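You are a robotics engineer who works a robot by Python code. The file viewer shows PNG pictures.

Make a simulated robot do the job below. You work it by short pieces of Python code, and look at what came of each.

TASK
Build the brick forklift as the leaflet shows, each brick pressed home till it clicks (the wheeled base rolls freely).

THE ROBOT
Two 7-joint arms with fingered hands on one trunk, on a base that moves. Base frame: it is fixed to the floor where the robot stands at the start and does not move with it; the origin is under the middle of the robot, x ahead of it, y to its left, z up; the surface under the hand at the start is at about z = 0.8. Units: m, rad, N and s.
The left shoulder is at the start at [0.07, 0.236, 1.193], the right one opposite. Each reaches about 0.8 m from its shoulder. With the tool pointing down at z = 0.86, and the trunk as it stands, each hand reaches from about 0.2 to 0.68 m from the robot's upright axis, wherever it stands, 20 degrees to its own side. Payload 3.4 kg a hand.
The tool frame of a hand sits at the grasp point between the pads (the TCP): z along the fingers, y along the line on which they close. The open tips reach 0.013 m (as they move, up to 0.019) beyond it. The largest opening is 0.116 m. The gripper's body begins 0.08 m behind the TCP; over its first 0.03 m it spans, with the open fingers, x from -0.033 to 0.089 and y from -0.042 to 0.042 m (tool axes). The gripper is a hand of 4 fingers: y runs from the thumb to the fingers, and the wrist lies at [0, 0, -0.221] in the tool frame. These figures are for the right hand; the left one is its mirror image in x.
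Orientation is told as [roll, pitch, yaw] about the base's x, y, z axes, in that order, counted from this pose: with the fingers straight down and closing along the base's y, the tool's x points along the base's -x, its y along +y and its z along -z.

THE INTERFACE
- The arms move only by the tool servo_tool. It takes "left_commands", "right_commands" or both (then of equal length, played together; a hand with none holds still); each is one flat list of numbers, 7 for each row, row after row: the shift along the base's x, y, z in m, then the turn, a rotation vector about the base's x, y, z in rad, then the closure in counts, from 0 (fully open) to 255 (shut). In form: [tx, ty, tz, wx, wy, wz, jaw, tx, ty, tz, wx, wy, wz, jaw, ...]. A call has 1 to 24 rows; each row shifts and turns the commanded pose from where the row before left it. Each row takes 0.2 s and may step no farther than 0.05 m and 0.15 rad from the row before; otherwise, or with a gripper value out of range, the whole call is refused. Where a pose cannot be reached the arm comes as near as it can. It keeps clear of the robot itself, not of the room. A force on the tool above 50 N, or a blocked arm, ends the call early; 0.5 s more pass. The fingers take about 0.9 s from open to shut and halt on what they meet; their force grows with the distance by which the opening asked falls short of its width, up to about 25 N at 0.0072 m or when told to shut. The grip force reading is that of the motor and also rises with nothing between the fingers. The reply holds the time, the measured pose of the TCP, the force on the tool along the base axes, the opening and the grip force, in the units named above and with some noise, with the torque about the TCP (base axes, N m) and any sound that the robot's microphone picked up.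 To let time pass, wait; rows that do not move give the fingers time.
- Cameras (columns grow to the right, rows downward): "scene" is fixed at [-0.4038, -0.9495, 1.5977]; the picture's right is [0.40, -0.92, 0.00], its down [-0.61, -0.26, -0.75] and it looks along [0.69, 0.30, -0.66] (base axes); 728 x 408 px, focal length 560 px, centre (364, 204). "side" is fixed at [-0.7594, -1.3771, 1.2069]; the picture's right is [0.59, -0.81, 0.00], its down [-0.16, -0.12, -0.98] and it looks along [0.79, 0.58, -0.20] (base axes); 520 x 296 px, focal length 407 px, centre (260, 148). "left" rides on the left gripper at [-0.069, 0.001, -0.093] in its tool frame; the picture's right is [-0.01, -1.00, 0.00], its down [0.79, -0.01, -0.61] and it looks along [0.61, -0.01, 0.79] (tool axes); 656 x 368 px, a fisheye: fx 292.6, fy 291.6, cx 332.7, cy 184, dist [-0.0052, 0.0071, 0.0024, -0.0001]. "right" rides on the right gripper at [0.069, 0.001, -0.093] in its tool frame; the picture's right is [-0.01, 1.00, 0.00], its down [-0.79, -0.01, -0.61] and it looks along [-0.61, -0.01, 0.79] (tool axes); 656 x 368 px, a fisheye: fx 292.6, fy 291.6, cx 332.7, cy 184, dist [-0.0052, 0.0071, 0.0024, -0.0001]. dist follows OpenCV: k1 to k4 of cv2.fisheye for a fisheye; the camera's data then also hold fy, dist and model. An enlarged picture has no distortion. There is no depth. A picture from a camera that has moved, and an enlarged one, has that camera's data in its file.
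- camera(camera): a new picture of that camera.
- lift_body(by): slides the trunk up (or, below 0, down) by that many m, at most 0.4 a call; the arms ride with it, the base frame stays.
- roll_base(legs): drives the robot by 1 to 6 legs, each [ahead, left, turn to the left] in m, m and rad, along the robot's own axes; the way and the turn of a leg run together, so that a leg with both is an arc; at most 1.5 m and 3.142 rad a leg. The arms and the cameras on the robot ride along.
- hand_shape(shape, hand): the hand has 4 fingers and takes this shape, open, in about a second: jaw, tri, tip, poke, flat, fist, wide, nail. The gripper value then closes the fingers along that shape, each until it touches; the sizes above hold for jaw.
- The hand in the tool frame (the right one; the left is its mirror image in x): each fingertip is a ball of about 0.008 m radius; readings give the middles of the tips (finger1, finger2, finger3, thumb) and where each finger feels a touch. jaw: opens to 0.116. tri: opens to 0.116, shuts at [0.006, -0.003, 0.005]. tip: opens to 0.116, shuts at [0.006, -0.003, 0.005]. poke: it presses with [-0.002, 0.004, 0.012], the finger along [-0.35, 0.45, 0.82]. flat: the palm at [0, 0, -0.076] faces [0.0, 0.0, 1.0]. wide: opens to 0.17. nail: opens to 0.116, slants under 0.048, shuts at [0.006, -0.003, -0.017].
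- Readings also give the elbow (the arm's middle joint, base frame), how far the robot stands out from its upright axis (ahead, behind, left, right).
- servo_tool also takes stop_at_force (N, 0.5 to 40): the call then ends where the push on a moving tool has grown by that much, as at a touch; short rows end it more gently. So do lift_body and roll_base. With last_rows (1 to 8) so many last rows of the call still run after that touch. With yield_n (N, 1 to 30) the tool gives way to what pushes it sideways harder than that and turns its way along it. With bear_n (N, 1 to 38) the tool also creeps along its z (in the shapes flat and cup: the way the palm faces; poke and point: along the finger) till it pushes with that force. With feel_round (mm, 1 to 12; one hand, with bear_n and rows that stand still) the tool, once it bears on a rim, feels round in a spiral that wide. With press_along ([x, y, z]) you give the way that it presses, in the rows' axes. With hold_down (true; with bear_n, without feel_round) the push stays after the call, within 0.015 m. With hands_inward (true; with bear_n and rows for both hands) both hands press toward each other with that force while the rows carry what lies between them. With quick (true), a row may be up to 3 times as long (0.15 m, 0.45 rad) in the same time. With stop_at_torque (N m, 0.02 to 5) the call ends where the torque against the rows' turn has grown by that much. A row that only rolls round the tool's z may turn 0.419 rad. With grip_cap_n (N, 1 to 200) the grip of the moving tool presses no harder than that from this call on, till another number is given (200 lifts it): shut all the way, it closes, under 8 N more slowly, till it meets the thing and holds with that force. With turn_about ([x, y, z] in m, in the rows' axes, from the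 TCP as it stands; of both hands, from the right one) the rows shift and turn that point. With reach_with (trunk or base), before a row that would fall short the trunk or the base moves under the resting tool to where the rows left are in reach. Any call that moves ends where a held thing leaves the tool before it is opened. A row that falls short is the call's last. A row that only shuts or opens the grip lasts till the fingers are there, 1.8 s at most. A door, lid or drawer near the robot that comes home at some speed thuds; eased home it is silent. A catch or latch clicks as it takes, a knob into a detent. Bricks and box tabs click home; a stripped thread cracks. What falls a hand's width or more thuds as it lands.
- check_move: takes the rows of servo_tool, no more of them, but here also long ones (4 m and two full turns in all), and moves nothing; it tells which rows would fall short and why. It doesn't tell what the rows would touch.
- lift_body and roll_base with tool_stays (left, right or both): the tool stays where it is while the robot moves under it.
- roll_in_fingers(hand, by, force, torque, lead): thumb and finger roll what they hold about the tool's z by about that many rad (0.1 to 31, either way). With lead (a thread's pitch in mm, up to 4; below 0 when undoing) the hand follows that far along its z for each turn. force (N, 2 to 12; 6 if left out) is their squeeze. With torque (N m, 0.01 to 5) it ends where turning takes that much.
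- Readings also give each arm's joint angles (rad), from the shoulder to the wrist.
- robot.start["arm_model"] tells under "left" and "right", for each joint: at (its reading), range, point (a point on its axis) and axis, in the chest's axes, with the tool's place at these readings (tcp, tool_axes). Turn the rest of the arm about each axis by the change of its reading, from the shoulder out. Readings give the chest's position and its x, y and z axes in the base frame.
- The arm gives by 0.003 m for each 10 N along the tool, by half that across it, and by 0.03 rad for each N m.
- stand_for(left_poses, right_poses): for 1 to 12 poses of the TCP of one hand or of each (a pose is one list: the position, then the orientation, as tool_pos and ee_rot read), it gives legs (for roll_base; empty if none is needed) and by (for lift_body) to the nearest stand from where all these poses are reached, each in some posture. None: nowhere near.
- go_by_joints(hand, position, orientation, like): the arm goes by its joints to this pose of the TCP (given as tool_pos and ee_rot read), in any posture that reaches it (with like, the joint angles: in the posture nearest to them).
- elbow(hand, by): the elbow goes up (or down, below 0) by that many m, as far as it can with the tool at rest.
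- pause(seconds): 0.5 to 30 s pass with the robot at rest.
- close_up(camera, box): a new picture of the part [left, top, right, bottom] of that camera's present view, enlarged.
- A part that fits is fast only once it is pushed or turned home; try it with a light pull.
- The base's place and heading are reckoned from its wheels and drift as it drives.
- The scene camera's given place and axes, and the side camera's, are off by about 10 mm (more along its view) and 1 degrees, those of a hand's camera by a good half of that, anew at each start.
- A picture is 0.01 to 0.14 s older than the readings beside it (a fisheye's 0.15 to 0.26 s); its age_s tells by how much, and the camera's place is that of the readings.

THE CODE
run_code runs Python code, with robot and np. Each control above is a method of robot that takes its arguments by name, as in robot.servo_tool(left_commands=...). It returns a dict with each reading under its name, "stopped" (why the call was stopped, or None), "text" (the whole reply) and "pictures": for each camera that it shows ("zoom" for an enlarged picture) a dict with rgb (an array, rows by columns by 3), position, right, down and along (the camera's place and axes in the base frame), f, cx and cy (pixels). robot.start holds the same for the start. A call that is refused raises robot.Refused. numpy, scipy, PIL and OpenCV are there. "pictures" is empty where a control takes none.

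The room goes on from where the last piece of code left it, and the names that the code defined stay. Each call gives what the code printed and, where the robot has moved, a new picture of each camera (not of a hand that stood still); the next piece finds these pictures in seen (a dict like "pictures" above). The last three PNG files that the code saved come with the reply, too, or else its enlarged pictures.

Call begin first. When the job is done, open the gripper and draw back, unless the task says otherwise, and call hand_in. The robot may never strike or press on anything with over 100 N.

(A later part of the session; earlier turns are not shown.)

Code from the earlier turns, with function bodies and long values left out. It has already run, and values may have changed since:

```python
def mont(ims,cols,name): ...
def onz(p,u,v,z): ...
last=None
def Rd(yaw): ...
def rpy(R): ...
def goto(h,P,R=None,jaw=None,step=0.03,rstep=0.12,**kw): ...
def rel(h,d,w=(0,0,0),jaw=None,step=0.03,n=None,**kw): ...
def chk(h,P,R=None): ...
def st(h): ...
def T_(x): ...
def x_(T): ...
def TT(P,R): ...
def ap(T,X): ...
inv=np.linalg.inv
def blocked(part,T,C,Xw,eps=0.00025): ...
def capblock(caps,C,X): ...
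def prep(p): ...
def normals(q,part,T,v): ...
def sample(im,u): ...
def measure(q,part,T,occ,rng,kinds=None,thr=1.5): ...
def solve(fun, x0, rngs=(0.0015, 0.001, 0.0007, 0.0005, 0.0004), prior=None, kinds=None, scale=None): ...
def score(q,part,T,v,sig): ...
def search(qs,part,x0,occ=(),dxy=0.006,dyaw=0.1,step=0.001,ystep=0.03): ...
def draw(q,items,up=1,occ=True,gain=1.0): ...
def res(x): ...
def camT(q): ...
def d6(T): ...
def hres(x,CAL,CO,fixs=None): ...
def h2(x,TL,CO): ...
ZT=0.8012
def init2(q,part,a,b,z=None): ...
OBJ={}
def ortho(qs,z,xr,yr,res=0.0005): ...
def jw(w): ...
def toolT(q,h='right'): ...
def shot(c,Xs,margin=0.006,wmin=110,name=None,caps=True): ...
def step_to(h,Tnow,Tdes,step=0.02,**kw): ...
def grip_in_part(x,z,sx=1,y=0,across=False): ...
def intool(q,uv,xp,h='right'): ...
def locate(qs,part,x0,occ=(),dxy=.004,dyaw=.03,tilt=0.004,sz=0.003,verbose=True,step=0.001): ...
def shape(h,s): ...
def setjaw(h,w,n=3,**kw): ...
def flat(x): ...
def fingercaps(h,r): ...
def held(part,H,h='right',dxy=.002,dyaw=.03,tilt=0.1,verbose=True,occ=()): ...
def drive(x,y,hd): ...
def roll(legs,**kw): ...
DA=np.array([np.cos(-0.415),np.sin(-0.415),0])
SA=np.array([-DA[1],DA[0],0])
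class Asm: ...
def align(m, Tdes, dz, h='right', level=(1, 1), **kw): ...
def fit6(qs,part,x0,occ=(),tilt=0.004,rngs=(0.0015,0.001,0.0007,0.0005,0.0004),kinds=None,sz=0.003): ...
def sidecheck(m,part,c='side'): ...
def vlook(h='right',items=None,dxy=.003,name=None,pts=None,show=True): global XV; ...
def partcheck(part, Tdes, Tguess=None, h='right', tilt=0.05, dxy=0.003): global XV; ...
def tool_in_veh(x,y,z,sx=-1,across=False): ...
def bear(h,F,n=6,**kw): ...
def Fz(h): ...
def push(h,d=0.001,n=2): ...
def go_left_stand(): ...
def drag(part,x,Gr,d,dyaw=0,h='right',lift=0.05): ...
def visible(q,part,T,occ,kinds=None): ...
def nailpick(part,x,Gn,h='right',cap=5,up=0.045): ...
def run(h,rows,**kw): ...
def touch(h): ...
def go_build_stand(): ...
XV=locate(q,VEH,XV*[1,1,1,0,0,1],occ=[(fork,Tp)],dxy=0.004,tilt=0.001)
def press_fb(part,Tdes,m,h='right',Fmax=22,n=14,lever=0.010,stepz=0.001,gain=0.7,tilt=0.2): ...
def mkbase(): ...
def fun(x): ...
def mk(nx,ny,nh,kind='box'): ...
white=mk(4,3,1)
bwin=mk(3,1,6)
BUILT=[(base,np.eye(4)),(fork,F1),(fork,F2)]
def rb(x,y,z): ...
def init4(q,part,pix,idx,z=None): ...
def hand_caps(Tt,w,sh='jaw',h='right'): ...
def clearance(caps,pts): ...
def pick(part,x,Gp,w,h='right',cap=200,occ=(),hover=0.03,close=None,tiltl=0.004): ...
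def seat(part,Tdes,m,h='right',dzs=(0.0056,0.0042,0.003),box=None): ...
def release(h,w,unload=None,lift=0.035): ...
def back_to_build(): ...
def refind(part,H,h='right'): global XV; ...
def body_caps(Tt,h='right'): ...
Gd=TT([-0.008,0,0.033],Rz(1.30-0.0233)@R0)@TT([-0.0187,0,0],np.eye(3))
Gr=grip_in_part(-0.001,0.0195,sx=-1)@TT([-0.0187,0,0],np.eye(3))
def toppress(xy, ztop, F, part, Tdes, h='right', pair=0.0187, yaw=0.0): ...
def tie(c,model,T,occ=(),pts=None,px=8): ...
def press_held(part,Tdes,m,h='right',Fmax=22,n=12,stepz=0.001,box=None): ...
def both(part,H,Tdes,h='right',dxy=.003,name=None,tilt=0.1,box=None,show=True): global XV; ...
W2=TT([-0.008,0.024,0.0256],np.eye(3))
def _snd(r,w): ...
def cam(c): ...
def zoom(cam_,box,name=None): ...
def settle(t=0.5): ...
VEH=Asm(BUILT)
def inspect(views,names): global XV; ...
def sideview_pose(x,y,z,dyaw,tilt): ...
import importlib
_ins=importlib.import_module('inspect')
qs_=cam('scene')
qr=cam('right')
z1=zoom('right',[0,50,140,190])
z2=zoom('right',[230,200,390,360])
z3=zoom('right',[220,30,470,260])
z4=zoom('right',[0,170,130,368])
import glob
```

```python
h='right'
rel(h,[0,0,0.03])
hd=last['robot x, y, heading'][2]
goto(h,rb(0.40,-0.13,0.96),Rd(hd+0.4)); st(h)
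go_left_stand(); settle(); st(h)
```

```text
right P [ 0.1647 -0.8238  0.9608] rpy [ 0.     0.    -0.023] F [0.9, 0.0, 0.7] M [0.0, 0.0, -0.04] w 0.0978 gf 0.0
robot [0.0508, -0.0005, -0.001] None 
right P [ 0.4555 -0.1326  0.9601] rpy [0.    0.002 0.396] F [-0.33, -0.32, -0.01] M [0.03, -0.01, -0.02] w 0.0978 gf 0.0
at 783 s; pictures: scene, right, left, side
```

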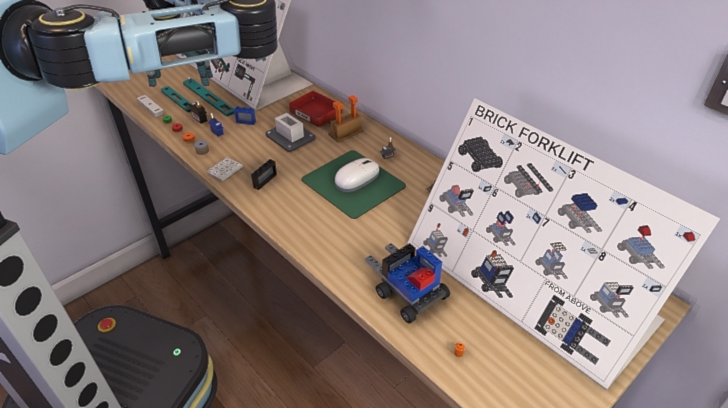

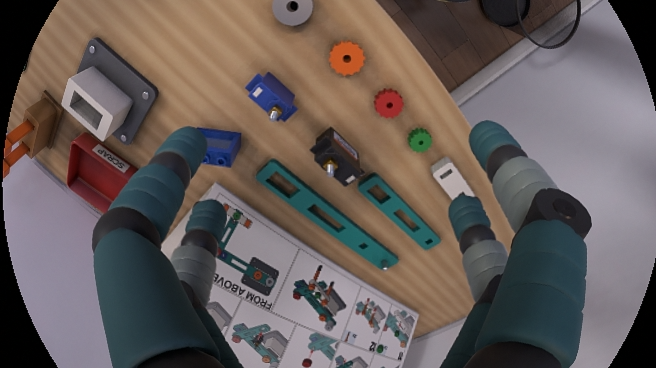

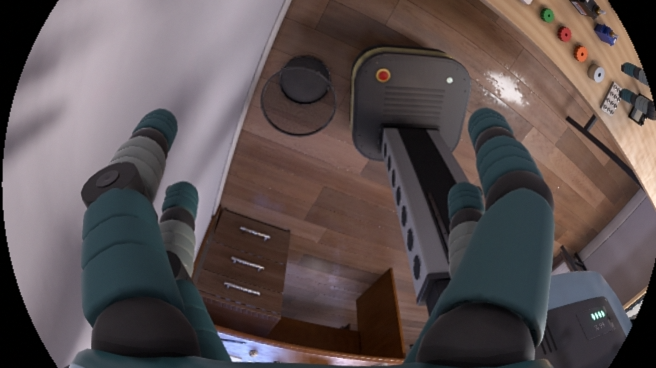

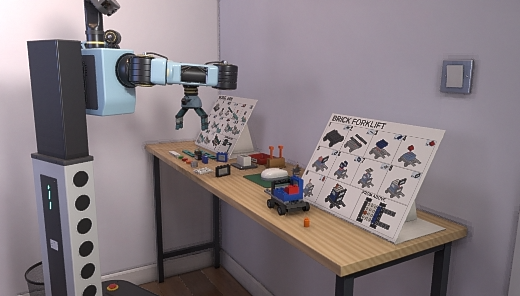

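```python
for yw in (1.85,-1.29):
    print(yw,chk(h,[0.555,-0.208,0.845],Rd(yw))[:400])
goto(h,[0.52,-0.215,0.93],Rd(0.9),jaw=jw(0.09)); settle(); st(h)
q=shot(h,np.array([[0.555,-0.208,0.82]]),margin=0.05); mont([q['rgb']],1,'a.png')
print(bwin.studs)
```

```text
1.85 every row is in reach
right fingertips at the last pose, as now bent (base frame): [[0.504, -0.242, 0.84], [0.494, -0.206, 0.841], [0.605, -0.174, 0.84], [0.614, -0.209, 0.841]]
-1.29 right hand would fall short: row 10, 12 (row 10: joint 6, 7 at its end (1 is at the shoulder); short by 0.003 m and 0.052 rad; another posture of the arm reaches the last pose; with reach_with the robot looks for a place from which the rows are in reach)
right fingertips at the last pose, as now bent (base frame): [[0.605, -0.174, 0.84], [0.615, -0.211, 0.841], [0.504, -0.243, 0.84], [0.495, -0.20
right P [ 0.5203 -0.2155  0.9305] rpy [ 0.    -0.002  0.902] F [0.02, -0.1, 0.01] M [0.03, -0.07, 0.02] w 0.0883 gf 0.1
[[-0.016   0.      0.0425]
 [ 0.      0.      0.0425]
 [ 0.016   0.      0.0425]]
at 785 s; pictures: scene, right, side, a.png
```

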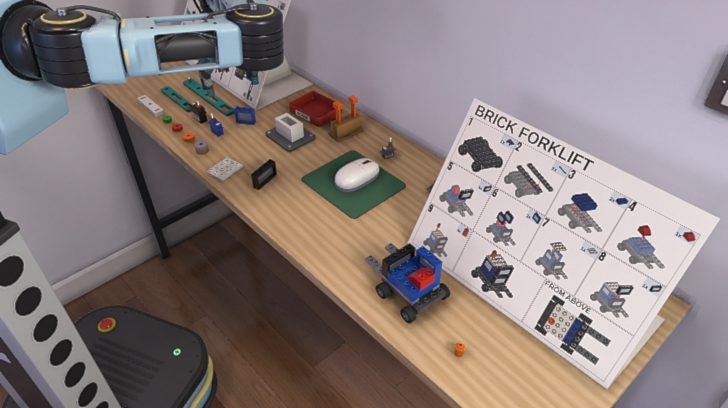

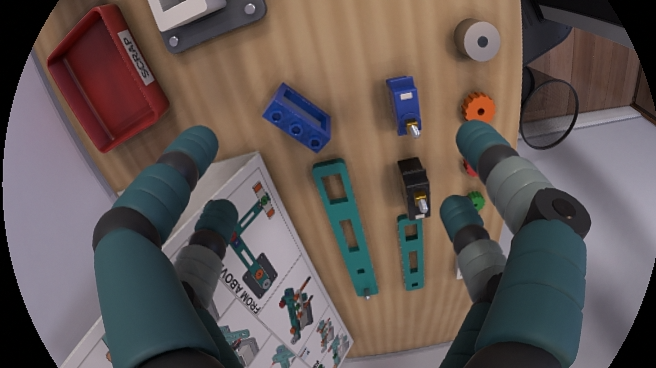

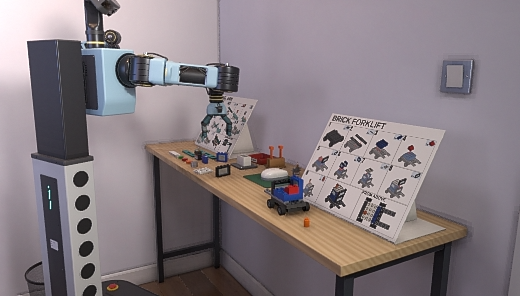

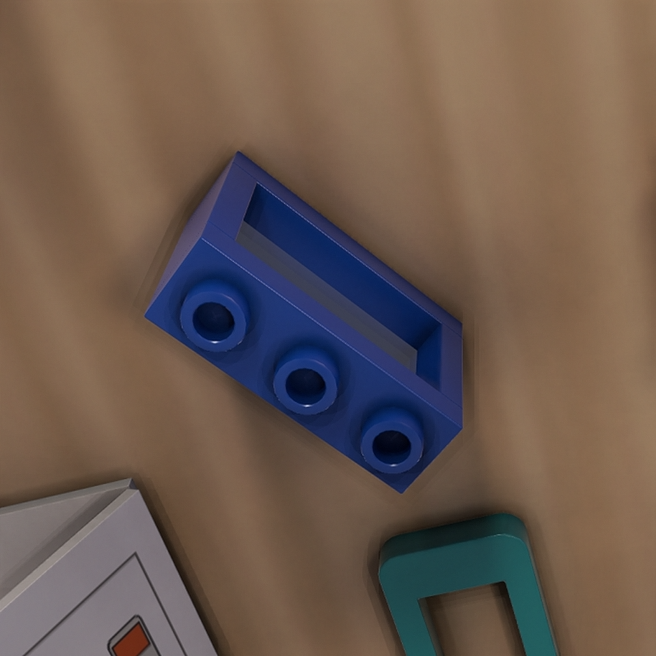

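```python
x0=init4(q,bwin,[(213,320),(392,446)],[0,2]); print(x0)
x=locate(q,bwin,x0); xw=x.copy()
mont([draw(q,[(bwin,T_(x))],gain=1.4)],1,'a.png')
# leaflet 2 geometry
p=cam('right'); p['cam']='right'
qq=shot(h,np.array([[0.62,-0.15,0.83]]),margin=0.12); mont([qq['rgb']],1,'b.png')
print(onz(q,132,482,ZT))
Gw=grip_in_part(0,0.0405,sx=-1); Td=flat(x)@Gw; print(Td[:3,3],rpy(Td[:3,:3]))
```

```text
[ 0.5539 -0.2152  0.8012  0.      0.      1.7607]
  fit [ 0.5539 -0.2152  0.8017  0.0011 -0.0001  1.7598] n 216 med 0.15 inl 0.96
[ 0.6123 -0.2085  0.8012]
[ 0.5539 -0.2152  0.8422] [0.     0.     1.7598]
at 785 s; pictures: a.png, b.png
```

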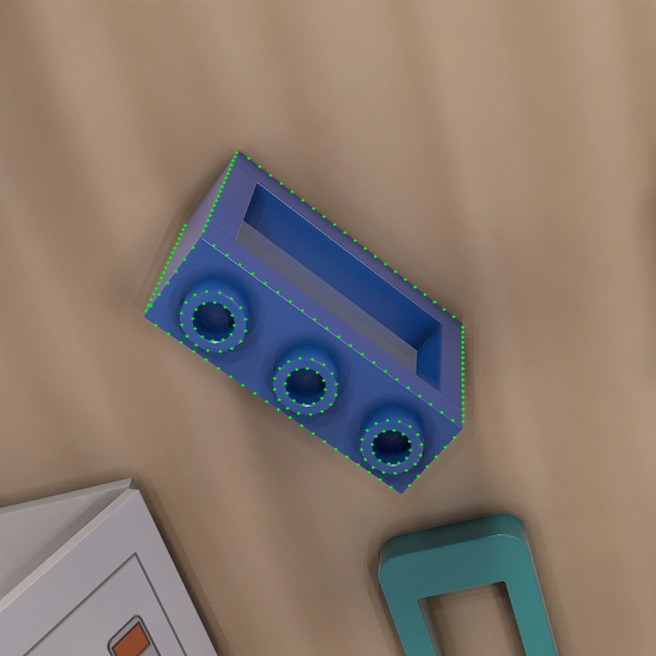

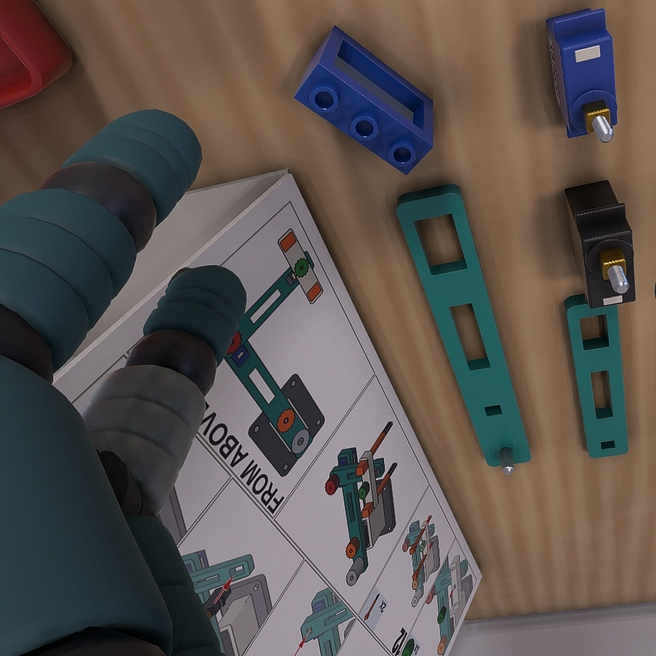

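```python
print(DA,SA)
c0=np.array([0.6123,-0.2085,ZT]); c1=onz(qq,483,576,ZT); print(c1)
s_=(c1-c0)/np.linalg.norm(c1-c0); d_=np.array([s_[1],-s_[0],0]); print(s_,d_)
L2=np.array([c0+s_*a+(d_*np.sin(0.5)+np.array([0,0,np.cos(0.5)]))*b for a in np.arange(0,0.3,0.005) for b in np.arange(0,0.3,0.005)])
cl=clearance(hand_caps(Td,0.028)+body_caps(Td),L2); print(cl)
if cl.min()>8:
    goto(h,[0.545,-0.215,0.92],Td[:3,:3],jaw=jw(0.028))
    H=pick(bwin,x,Gw,0.028,cap=20)
```

```text
[ 0.9151 -0.4032  0.    ] [0.4032 0.9151 0.    ]
[0.7986 0.1873 0.8012]
[0.4258 0.9048 0.    ] [ 0.9048 -0.4258  0.    ]
[ 80.4 120.7  82.4 125.8  44.4  42.4  28.   26.   73.   94.7]
  fit [ 0.5519 -0.2147  0.8011 -0.002  -0.0014  1.7617] n 187 med 0.38 inl 0.88
  move mm [ -0.2024  -2.2238 -26.921 ] mrad [ 4.259  -4.1099 -0.1521]
  fit [ 0.5531 -0.2152  0.8003 -0.0049 -0.0044  1.7584] n 183 med 0.27 inl 0.85
  move mm [-0.8358  1.0779 -3.1876] mrad [-0.5715  5.2541 -0.348 ]
  fit [ 0.5523 -0.2143  0.8017 -0.0004 -0.0001  1.7598] n 182 med 0.29 inl 0.86
  tool in part [ 0.0006  0.0002  0.0406 -3.139   0.0002 -3.141 ]
right P [ 0.5533 -0.2149  0.8414] rpy [-0.005  0.001  1.76 ] F [-0.36, -0.43, 0.36] M [0.01, 0.02, -0.03] w 0.0128 gf 19.8
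  touch [[0.0189, 0.0089, 0.0042], [-0.0195, 0.0075, 0.0039], [-0.0189, -0.0071, 0.0039], [0.0175, -0.0072, 0.0047]]
  fit [ 0.553  -0.2139  0.8028 -0.0309 -0.0026  1.7444] n 141 med 0.30 inl 0.84
  tool in part [ 0.0004 -0.0002  0.0396  3.1136 -0.0018 -3.1255]
at 796 s; pictures: scene, right, side, a.png
```

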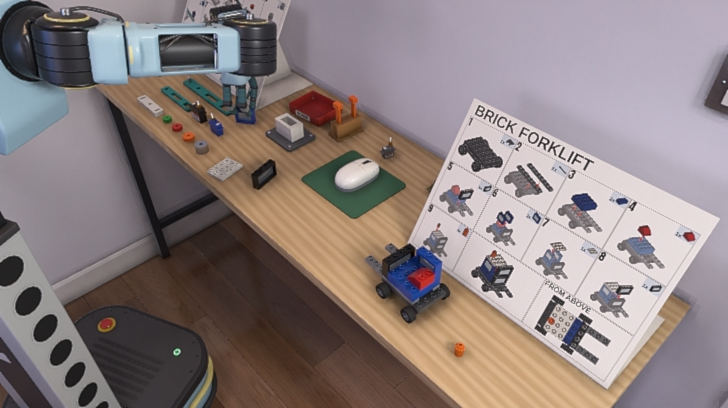

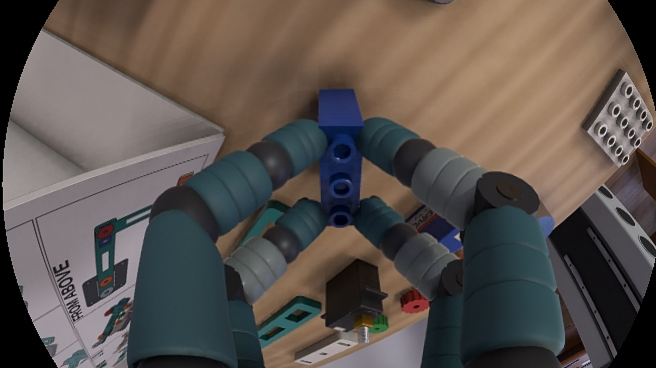

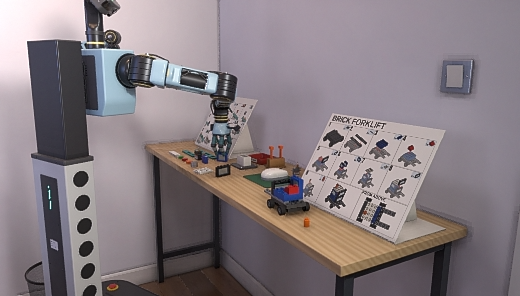

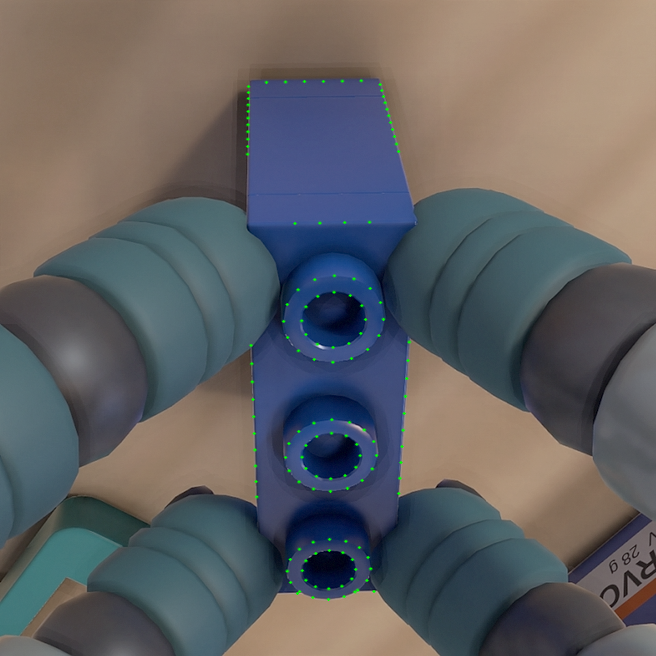

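```python
rel(h,[0,0,0.006],n=4); rel(h,[0,0,0.03],n=4); settle(); H,q=held(bwin,H); st(h)
rel(h,[-0.02,0,0.09],step=0.015)
goto(h,rb(0.40,-0.13,0.975),Rd(1.48),step=0.015); settle(); H,q=held(bwin,H); st(h)
back_to_build(); settle(); H,q=held(bwin,H); st(h)
q=refind(bwin,H); mont([draw(q,[(VEH,T_(XV))],gain=1.4)],1,'a.png')
```

```text
fit [ 0.5528 -0.214   0.839  -0.0199 -0.0114  1.745 ] n 143 med 0.20 inl 0.86
  in hand [ 1.093  -2.2472 -0.6883] mrad; tool in part [ 0.0003 -0.0002  0.0398  3.1146 -0.0041 -3.1248]
right P [ 0.5518 -0.2151  0.8777] rpy [ 0.003 -0.006  1.76 ] F [-0.37, -0.09, 0.15] M [0.02, -0.02, -0.01] w 0.0128 gf 19.8
  fit [ 0.4524 -0.1303  0.935  -0.0044 -0.0031  1.4684] n 135 med 0.21 inl 0.87
  in hand [21.7697 -1.8355  6.8673] mrad; tool in part [ 0.0004  0.0003  0.0398  3.1364 -0.0062 -3.1318]
right P [ 0.4514 -0.1317  0.9757] rpy [-0.002  0.004  1.477] F [0.2, 0.15, 0.14] M [0.01, -0.03, -0.01] w 0.0122 gf 20.3
robot [0.0536, 0.0007, -0.411] None right_touch: [[0.0196, 0.0081, 0.004], [-0.0196, 0.0083, 0.0043], [-0.0185, -0.0071, 0.0035], [0.0187, -0.008, 0.0036]]
robot [-0.1542, -0.5562, -0.423] None right_touch: [[0.0188, 0.0079, 0.0038], [-0.019, 0.0083, 0.0036], [-0.0195, -0.0082, 0.004], [0.0181, -0.0079, 0.0043]]
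  fit [ 0.1581 -0.8362  0.9356 -0.0049  0.001   1.0515] n 140 med 0.26 inl 0.92
  in hand [0.0827 4.885  1.6041] mrad; tool in part [ 0.0007  0.0003  0.0395  3.1365 -0.0013 -3.1334]
right P [ 0.158  -0.8371  0.9755] rpy [-0.001  0.004  1.057] F [0.24, -0.02, 0.16] M [0.0, 0.0, -0.01] w 0.0122 gf 20.0
  fit [ 0.1816 -0.7876  0.8339 -0.0083 -0.0042  1.0462] n 273 med 0.27 inl 0.91
at 809 s; pictures: scene, right, left, side, a.png
```

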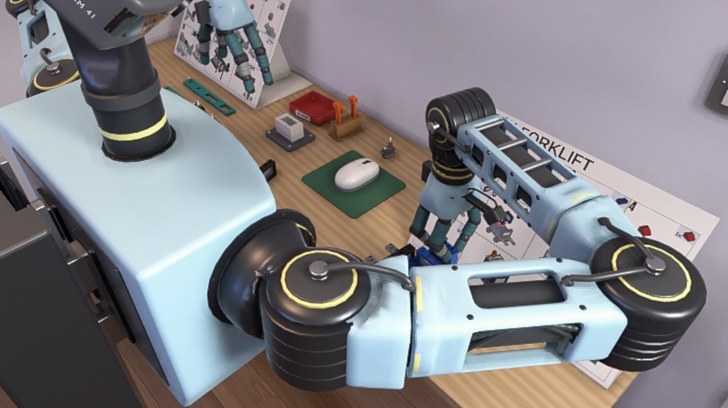

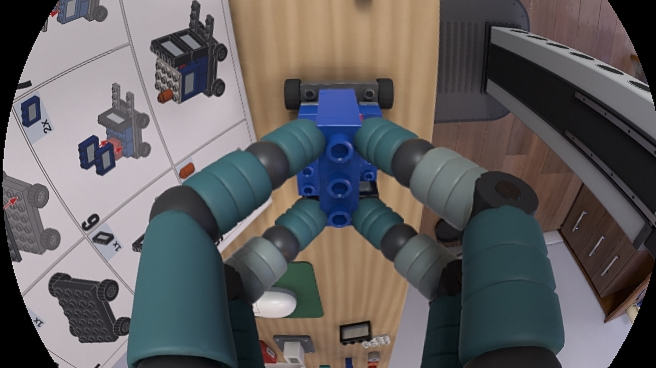

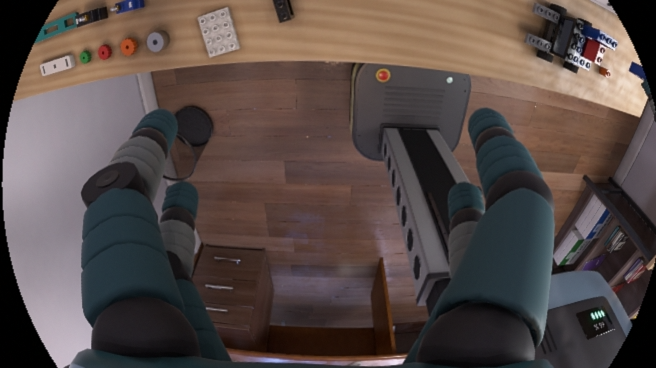

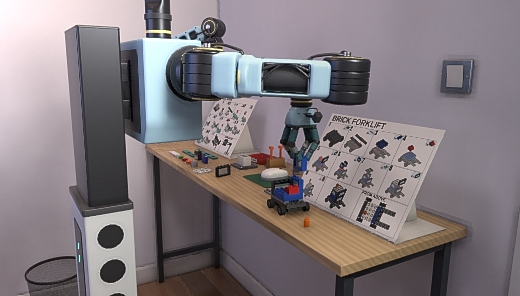

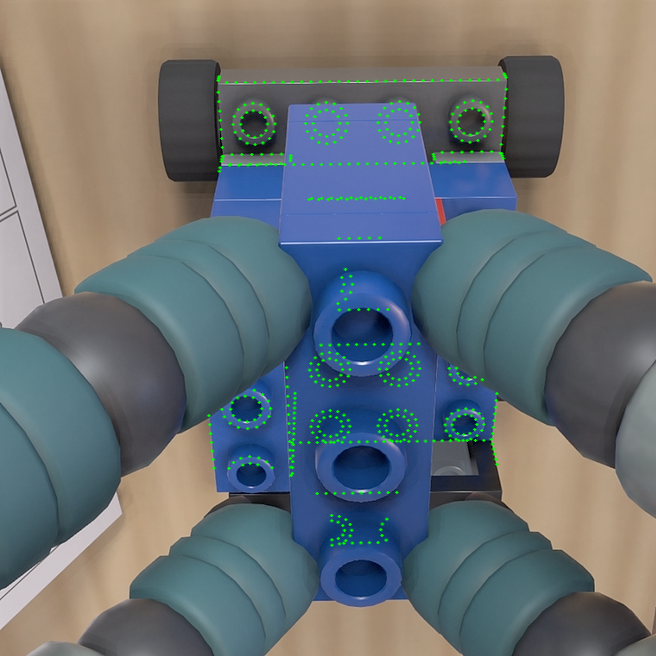

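```python
Td=W2@inv(H); print(clearance(hand_caps(Td,0.0128),VEH.X), clearance(hand_caps(Td,0.022),VEH.X), clearance(hand_caps(Td,0.028),VEH.X))
Tw=T_(XV*[1,1,1,0,0,1])@TT([0,0.0025,0.06],np.eye(3))@W2@inv(H)
goto(h,Tw[:3,3],Tw[:3,:3],step=0.012,stop_at_force=4); settle()
m=both(bwin,H,W2,dxy=0.004)
W2a=TT([0,0.002,0],np.eye(3))@W2
align(m,W2a,0.03,step=0.006,stop_at_force=3); settle()
m=both(bwin,m['H'],W2,name='a.png')
```

```text
[18.5 67.4 18.3 61.2  8.4 20.3  2.1 20.4] [22.4 70.5 20.2 63.9  5.5 21.6  2.1 21.6] [25.1 72.5 21.8 65.7  3.5 22.5  2.2 22.5]
  fit [ 0.1536 -0.7783  0.9193  0.0022 -0.0031  1.0511] n 142 med 0.26 inl 0.96
  fit [ 0.1805 -0.7875  0.8332 -0.006  -0.0045  1.0479] n 672 med 0.41 inl 0.88
  part off its seat (vehicle axes) mm [ 2.95  3.46 60.7 ] mrad [8.3 1.4 3.2]
  move mm [ -0.2931  -3.1446 -30.7095] mrad [-2.8856 -7.8823 -3.2718]
  fit [ 0.1535 -0.784   0.8883  0.0034 -0.0005  1.0566] n 148 med 0.25 inl 0.91
  fit [ 0.1805 -0.7894  0.833  -0.0042 -0.0034  1.0481] n 592 med 0.48 inl 0.84
  part off its seat (vehicle axes) mm [-0.57  1.89 29.82] mrad [7.6 2.9 8.5]
at 815 s; pictures: scene, right, side, a.png
```

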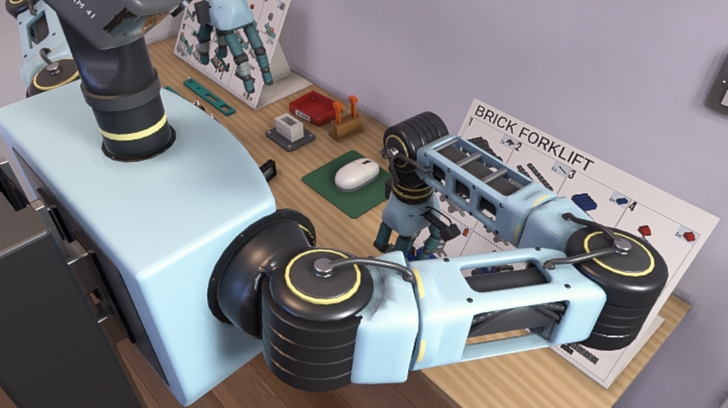

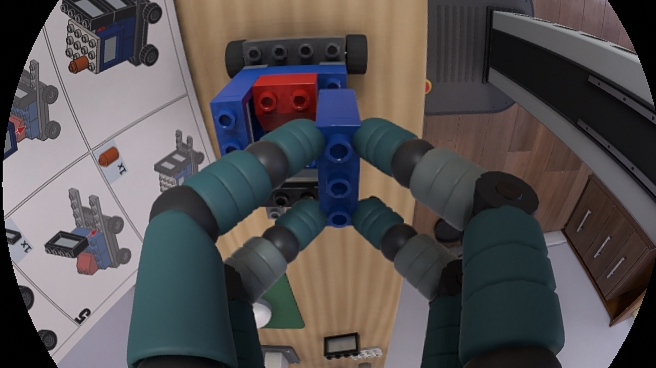

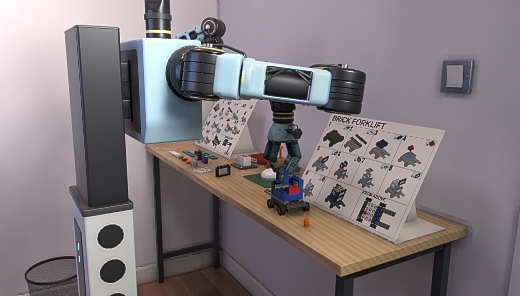

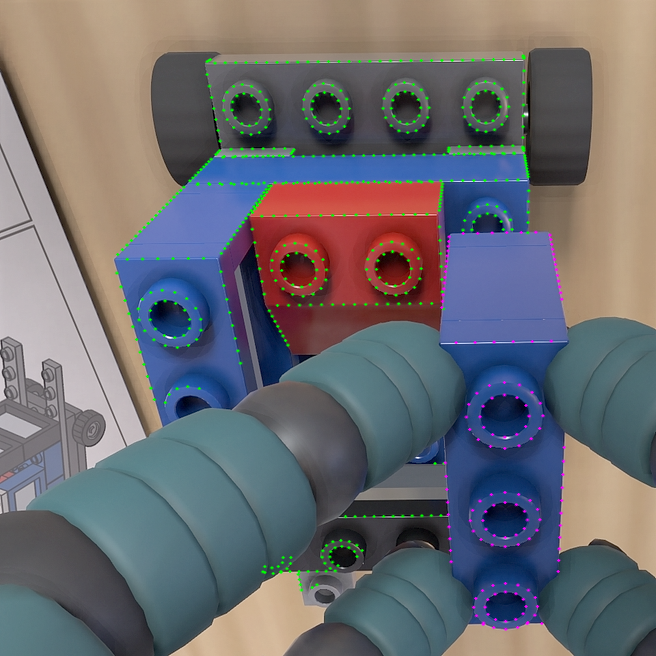

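```python
W2b=TT([0,0.0012,0],np.eye(3))@W2
align(m,W2b,0.016,step=0.003,stop_at_force=3); settle()
m=both(bwin,m['H'],W2,show=False)
align(m,TT([0,0.0005,0],np.eye(3))@W2,0.009,step=0.002,stop_at_force=3); settle()
m=both(bwin,m['H'],W2,show=False); st(h)
m=seat(bwin,TT([0,0.0002,0],np.eye(3))@W2,m); mont([m['im']],1,'a.png')
```

```text
move mm [  0.6434   0.2186 -13.8205] mrad [-1.2739 -8.0342 -8.4951]
  part off its seat (vehicle axes) mm [ 0.18  0.69 15.32] mrad [ 4.9 -2.3  0.4]
  move mm [-0.0256 -0.0846 -6.3217] mrad [-4.4297 -3.1355 -0.3914]
  part off its seat (vehicle axes) mm [-0.26  0.89  8.94] mrad [ 0.7  3.4 -8.1]
right P [ 0.1535 -0.7827  0.9066] rpy [-0.011  0.002  1.039] F [0.6, -0.07, 0.04] M [0.03, 0.02, -0.02] w 0.0123 gf 19.9
  move mm [ 0.7382 -0.1126 -3.335 ] mrad [-0.0363  0.006   8.0776]
  part off its seat (vehicle axes) mm [ 0.09 -0.25  6.25] mrad [0.7 3.4 0.5]
   F [ 0.1 -0.3 -0.4]
  move mm [-0.2536  0.0415 -2.0544] mrad [ 0.0019 -0.0011 -0.4744]
  part off its seat (vehicle axes) mm [-0.06  0.24  4.15] mrad [-3.8  1.9  0.4]
   F [ 0.4 -0.   0.2]
  move mm [ 0.2448 -0.0658 -1.145 ] mrad [ 0.0017 -0.0011 -0.4302]
  part off its seat (vehicle axes) mm [-0.21 -0.19  3.6 ] mrad [-3.4  1.7  2. ]
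   F [0.3 0.  2. ]
at 824 s; pictures: scene, right, side, a.png
```

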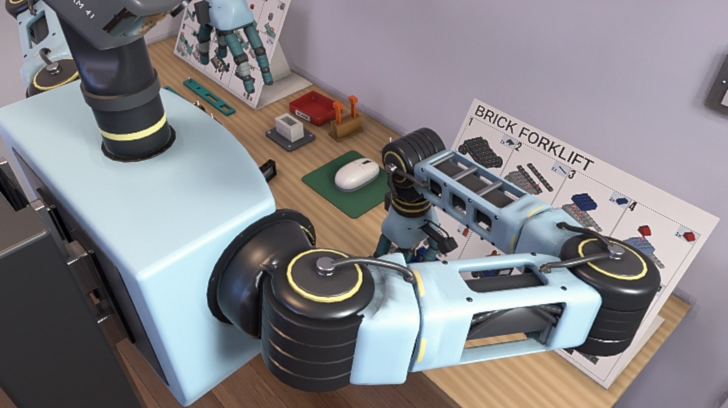

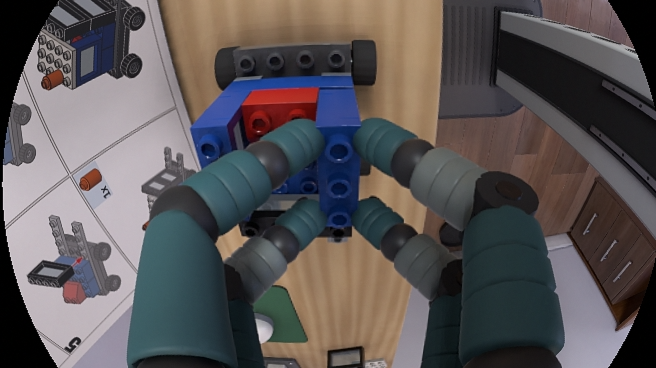

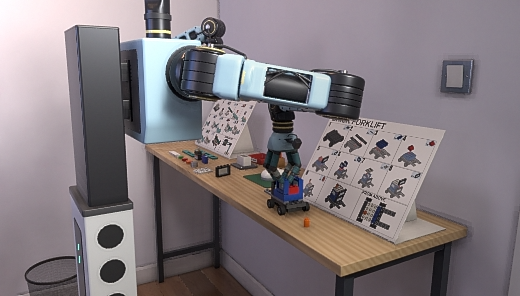

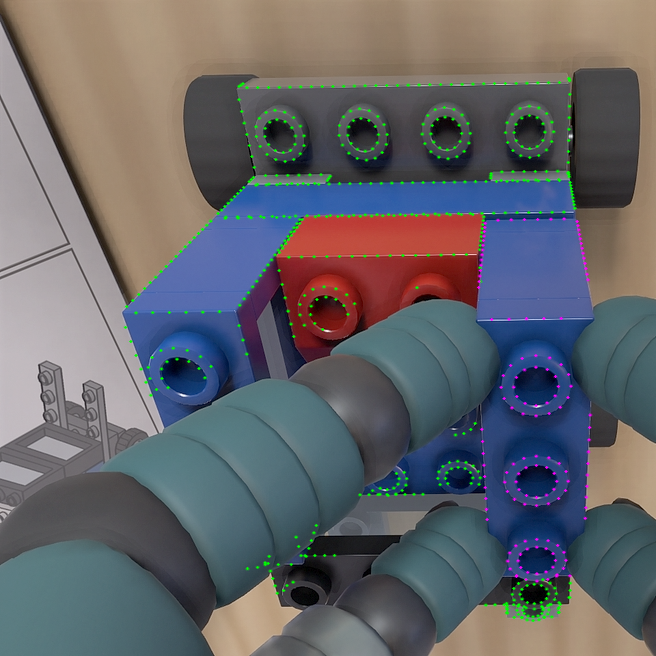

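```python
m,c=press_held(bwin,W2,m,Fmax=17,n=12); print(c); touch(h); mont([m['im']],1,'a.png')
```

```text
F [-0.2  0.2  3.6] w 0.0123  part off its seat (vehicle axes) mm [-0.22 -0.01  3.53] mrad [1.1 1.4 1.9]
      tool in part [ 0.0007  0.0005  0.0392 -3.1348 -0.0006 -3.1388] veh [ 0.1803 -0.7876  0.8328 -0.0026 -0.002   1.0445]
 F [ 0.1 -0.6  6.1] w 0.0124  part off its seat (vehicle axes) mm [-0.21 -0.01  3.31] mrad [-9.8  0.8  1.7]
      tool in part [ 0.0007  0.0005  0.039   3.1396 -0.0007 -3.139 ] veh [ 0.18   -0.788   0.8326 -0.0029 -0.0008  1.0452]
 F [0.5 0.1 8.3] w 0.0124  part off its seat (vehicle axes) mm [-0.2   0.01  2.93] mrad [-8.   1.2  2.6]
      tool in part [ 0.0006  0.0004  0.0389  3.1414 -0.0004 -3.1399] veh [ 0.1799 -0.7882  0.8327 -0.0031 -0.0011  1.0452]
 F [ 0.4 -0.3  8.5] w 0.0124  part off its seat (vehicle axes) mm [-0.24  0.01  2.85] mrad [-13.5   0.9   3.1]
      tool in part [ 0.0006  0.0004  0.0389  3.1362 -0.0009 -3.1403] veh [ 0.181  -0.7887  0.8327 -0.0052 -0.002   1.0453]
 F [ 0.2 -0.2  7.5] w 0.0124  part off its seat (vehicle axes) mm [-0.4  -0.01  1.31] mrad [-8.4  2.8  2.1]
      tool in part [ 0.0008  0.0004  0.0388  3.1407  0.0012 -3.1395] veh [ 0.1803 -0.7883  0.8332 -0.0028 -0.0009  1.0445]
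  > heard: click
 F [ 0.4 -0.3  8.1] w 0.0124  part off its seat (vehicle axes) mm [-0.03 -0.    0.37] mrad [-7.8 -0.8  2.2]
      tool in part [ 0.0006  0.0004  0.039   3.1412 -0.0028 -3.14  ] veh [ 0.18   -0.7869  0.8334 -0.0025 -0.0017  1.0453]
True
  touch [[0.0195, 0.0073, 0.0047], [-0.0195, 0.0085, 0.0044], [-0.0198, -0.0072, 0.0038], [0.0183, -0.0084, 0.0037]]
at 832 s; pictures: scene, right, side, a.png
```

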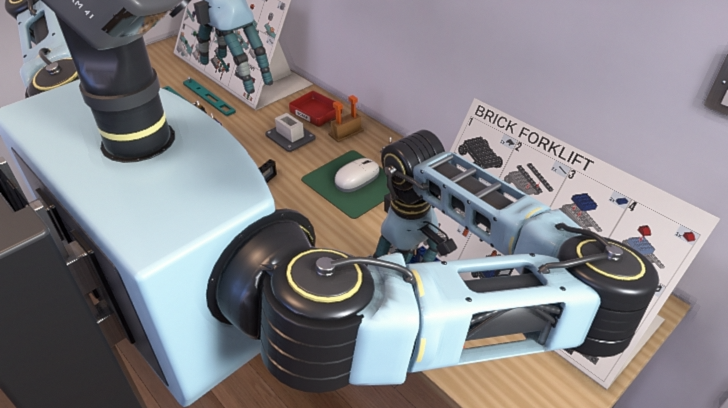

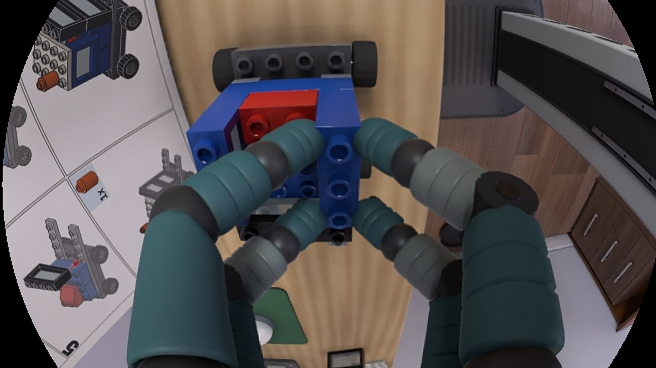

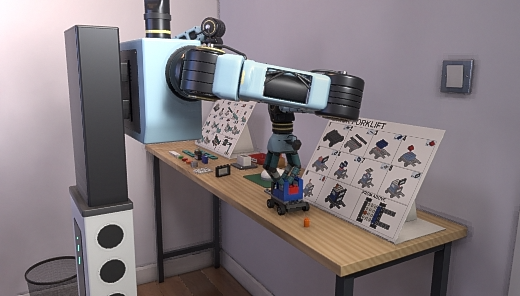

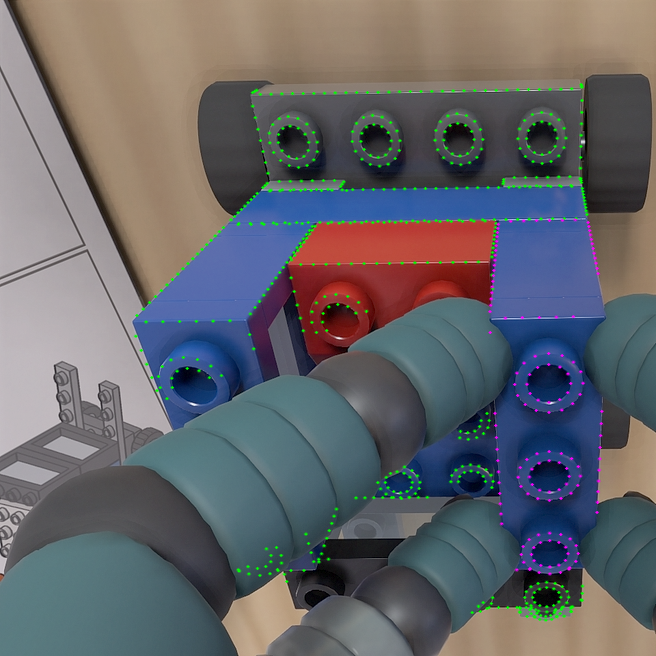

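```python
m,c=press_held(bwin,W2,m,Fmax=13,n=3); touch(h)
release(h,0.022)
m=partcheck(bwin,W2); mont([m['im']],1,'a.png')
```

```text
F [ 0.7 -0.4 11. ] w 0.0125  part off its seat (vehicle axes) mm [-0.01  0.01  0.17] mrad [-2.8 -5.1  2.5]
      tool in part [ 0.0006  0.0004  0.0388 -3.1367 -0.0059 -3.14  ] veh [ 0.1802 -0.7865  0.8334 -0.0026 -0.0013  1.0451]
 F [ 0.3 -0.2 10.9] w 0.0125  part off its seat (vehicle axes) mm [-0.35  0.    0.36] mrad [-2.7 -0.6  2.1]
      tool in part [ 0.0007  0.0004  0.0386 -3.1368 -0.0014 -3.1399] veh [ 0.1802 -0.7865  0.8334 -0.0027 -0.0013  1.0455]
 F [ 1.6 -1.1 13.9] w 0.0125  part off its seat (vehicle axes) mm [0.03 0.01 0.12] mrad [-3.1 -4.7  2.2]
      tool in part [ 0.0005  0.0005  0.0387 -3.1362 -0.0052 -3.14  ] veh [ 0.1802 -0.788   0.8337 -0.0046 -0.0006  1.0468]
  touch [[0.0195, 0.0082, 0.0036], [-0.0187, 0.0083, 0.004], [-0.0193, -0.0082, 0.0036], [0.0187, -0.0078, 0.0034]]
  unloaded [ 0.8 -0.6  3.9]
  touch None
  off its seat mm [-0.16  0.04  0.48] mrad [-1.8 -0.7  2. ] | n 730 185 inl 0.87 0.96
at 843 s; pictures: scene, right, side, a.png
```

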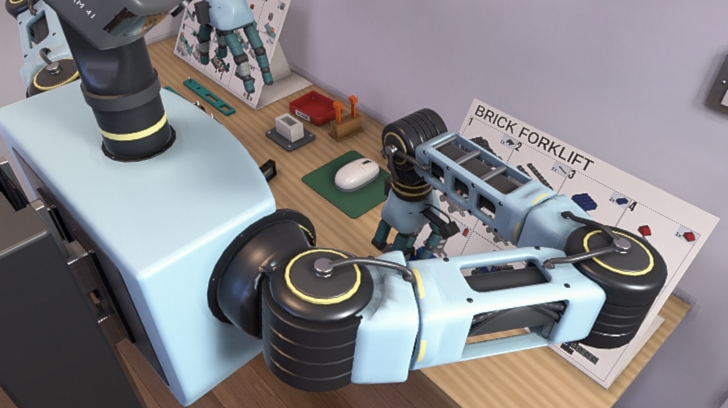

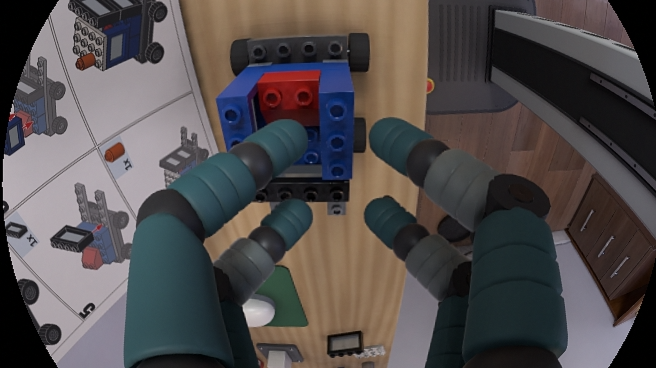

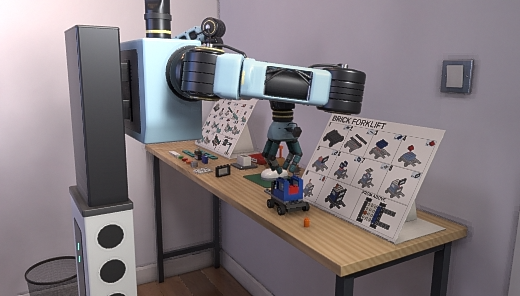

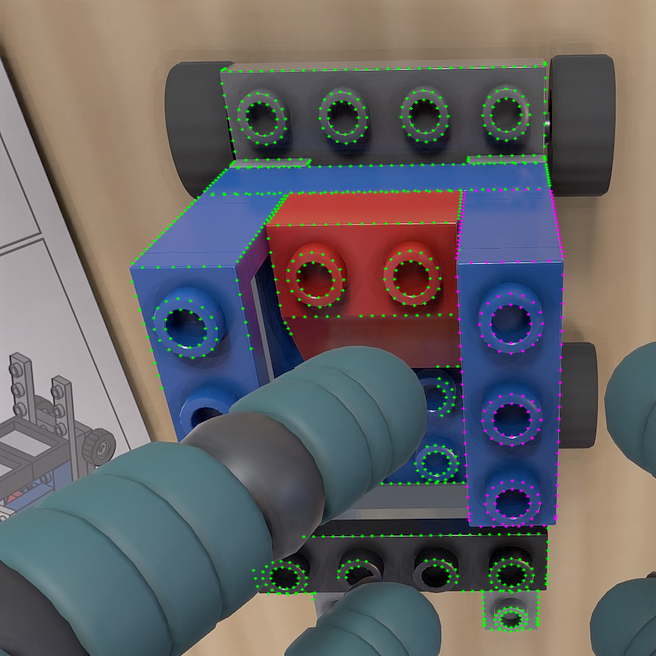

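```python
BUILT.append((bwin,W2)); VEH=Asm(BUILT)
rel(h,[0,0,0.012]); setjaw(h,0.09)
names=['F1','F2','B1','B2','RS','K1','W1','W2']
QS=inspect([(0.0,0.0,0.11,0,0),(0.04,0.0,0.10,0,0),(0.0,0.02,0.11,-0.7,0),(0.0,0.03,0.10,-1.4,0),(-0.02,0.0,0.115,-0.5,0.3),(0.0,0.0,0.11,0.5,0.0)],names)
mont([draw(q,[],gain=1.4) for q in QS[:4]],2,'a.png')
```

```text
fit [ 0.182  -0.7871  0.8333 -0.0071 -0.0032  1.045 ] n 1245 med 0.36 inl 0.89
  fit [ 0.1807 -0.7868  0.8328 -0.0047 -0.0055  1.0462] n 924 med 0.44 inl 0.88
  fit [ 0.1808 -0.7879  0.8334 -0.0068 -0.0023  1.0452] n 1373 med 0.29 inl 0.93
  fit [ 0.179  -0.7896  0.8338 -0.0054 -0.0024  1.0478] n 1397 med 0.33 inl 0.95
  fit [ 0.1812 -0.7882  0.8332 -0.0072 -0.0035  1.0453] n 1272 med 0.33 inl 0.92
  fit [ 0.1786 -0.7876  0.8336 -0.0038 -0.0034  1.0452] n 1397 med 0.40 inl 0.88
0.22533821484245992 0.9373661670235546
F1 [ 0.03 -0.03 -0.48] [-0.6 16.5 -1.6] sd z 0.26
F2 [ 0.03 -0.07 -0.83] [ 4.3 12.9  0.2] sd z 0.30
B1 [ 0.09 -0.04 -0.32] [-2.8 11.4 -1.6] sd z 0.26
B2 [ 0.18 -0.14 -0.71] [-0.4  8.4 -3.7] sd z 0.20
RS [ 0.42 -0.04 -0.15] [ 9.4  1.6 -1.2] sd z 0.12
K1 [-0.08 -0.08 -0.94] [ 3.5 14.2 -0.5] sd z 0.28
W1 [ 0.34 -0.13 -0.44] [-2.7  8.7 -3.4] sd z 0.15
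W2 [ 0.37 -0.05 -0.19] [-1.1  9.3  1.5] sd z 0.15
at 859 s; pictures: scene, right, side, a.png
```

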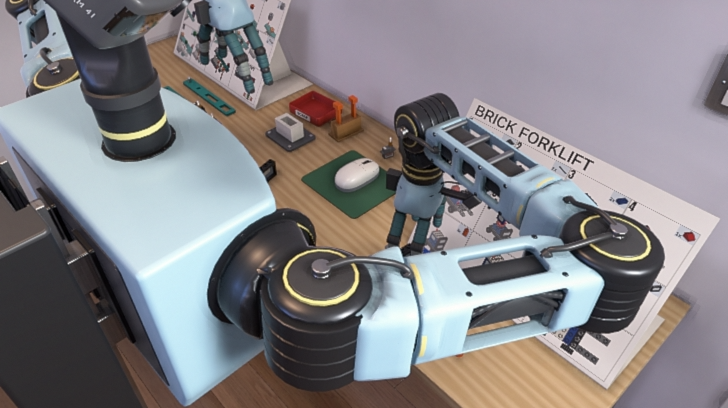

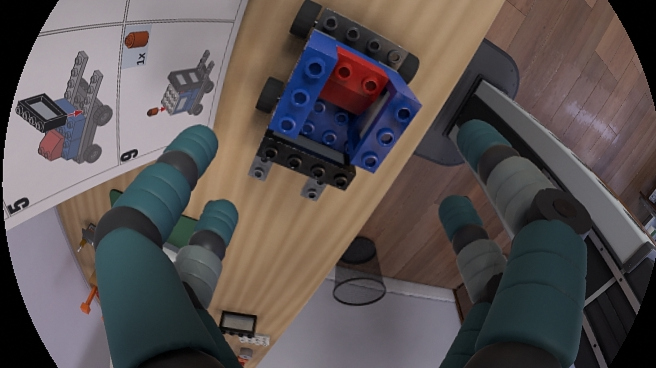

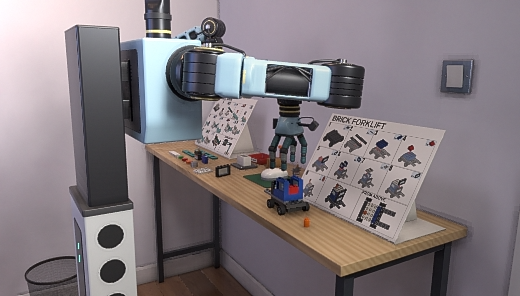

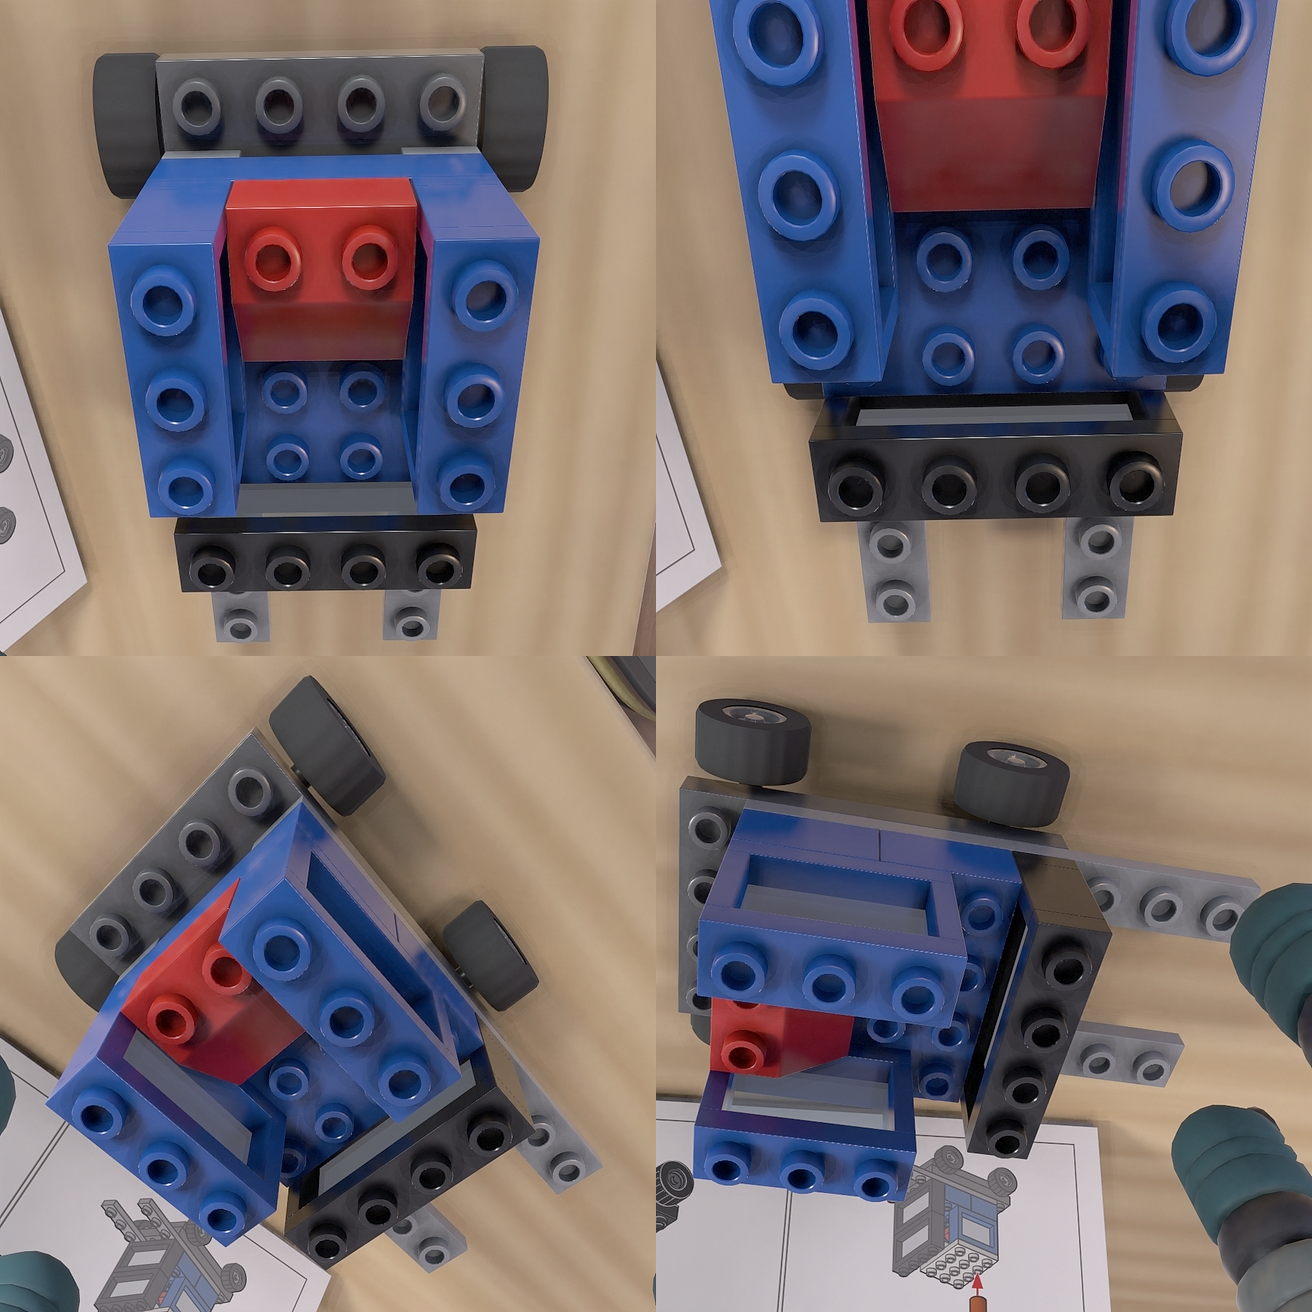

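```python
print('Gd',x_(Gd),'Gr',x_(Gr))
rel(h,[0,0,0.03])
hd=last['robot x, y, heading'][2]
goto(h,rb(0.36,-0.12,0.975),Rd(hd)); st(h)
roll([[-0.04,0.57,0]]); settle()
goto(h,[0.365,-0.262,0.90],Rd(-0.415),jaw=jw(0.09)); settle(); st(h)
q=shot(h,ap(flat(OBJ['white']),white.X),margin=0.04)
x=locate(q,white,OBJ['white']*[1,1,1,0,0,1],dxy=0.02,dyaw=0.06,step=0.002)
mont([draw(q,[(white,T_(x))],gain=1.0)],1,'a.png')
```

```text
Gd [-0.0026  0.0179  0.033  -3.1416  0.     -1.8649] Gr [0.0177 0.     0.0195 3.1416 0.     3.1416]
right P [ 0.1276 -0.8136  0.976 ] rpy [ 0.004 -0.003 -0.417] F [-0.2, 0.7, -0.1] M [0.0, -0.01, -0.02] w 0.0889 gf 0.0
robot [0.054, 0.0016, -0.42] None 
right P [ 0.3648 -0.2623  0.9001] rpy [ 0.    -0.001 -0.414] F [-0.18, -0.42, -0.15] M [-0.01, 0.02, -0.04] w 0.0889 gf 0.1
  fit [ 0.3708 -0.2748  0.8014 -0.0004 -0.002  -0.2479] n 469 med 0.09 inl 0.99
at 869 s; pictures: scene, right, left, side, a.png
```

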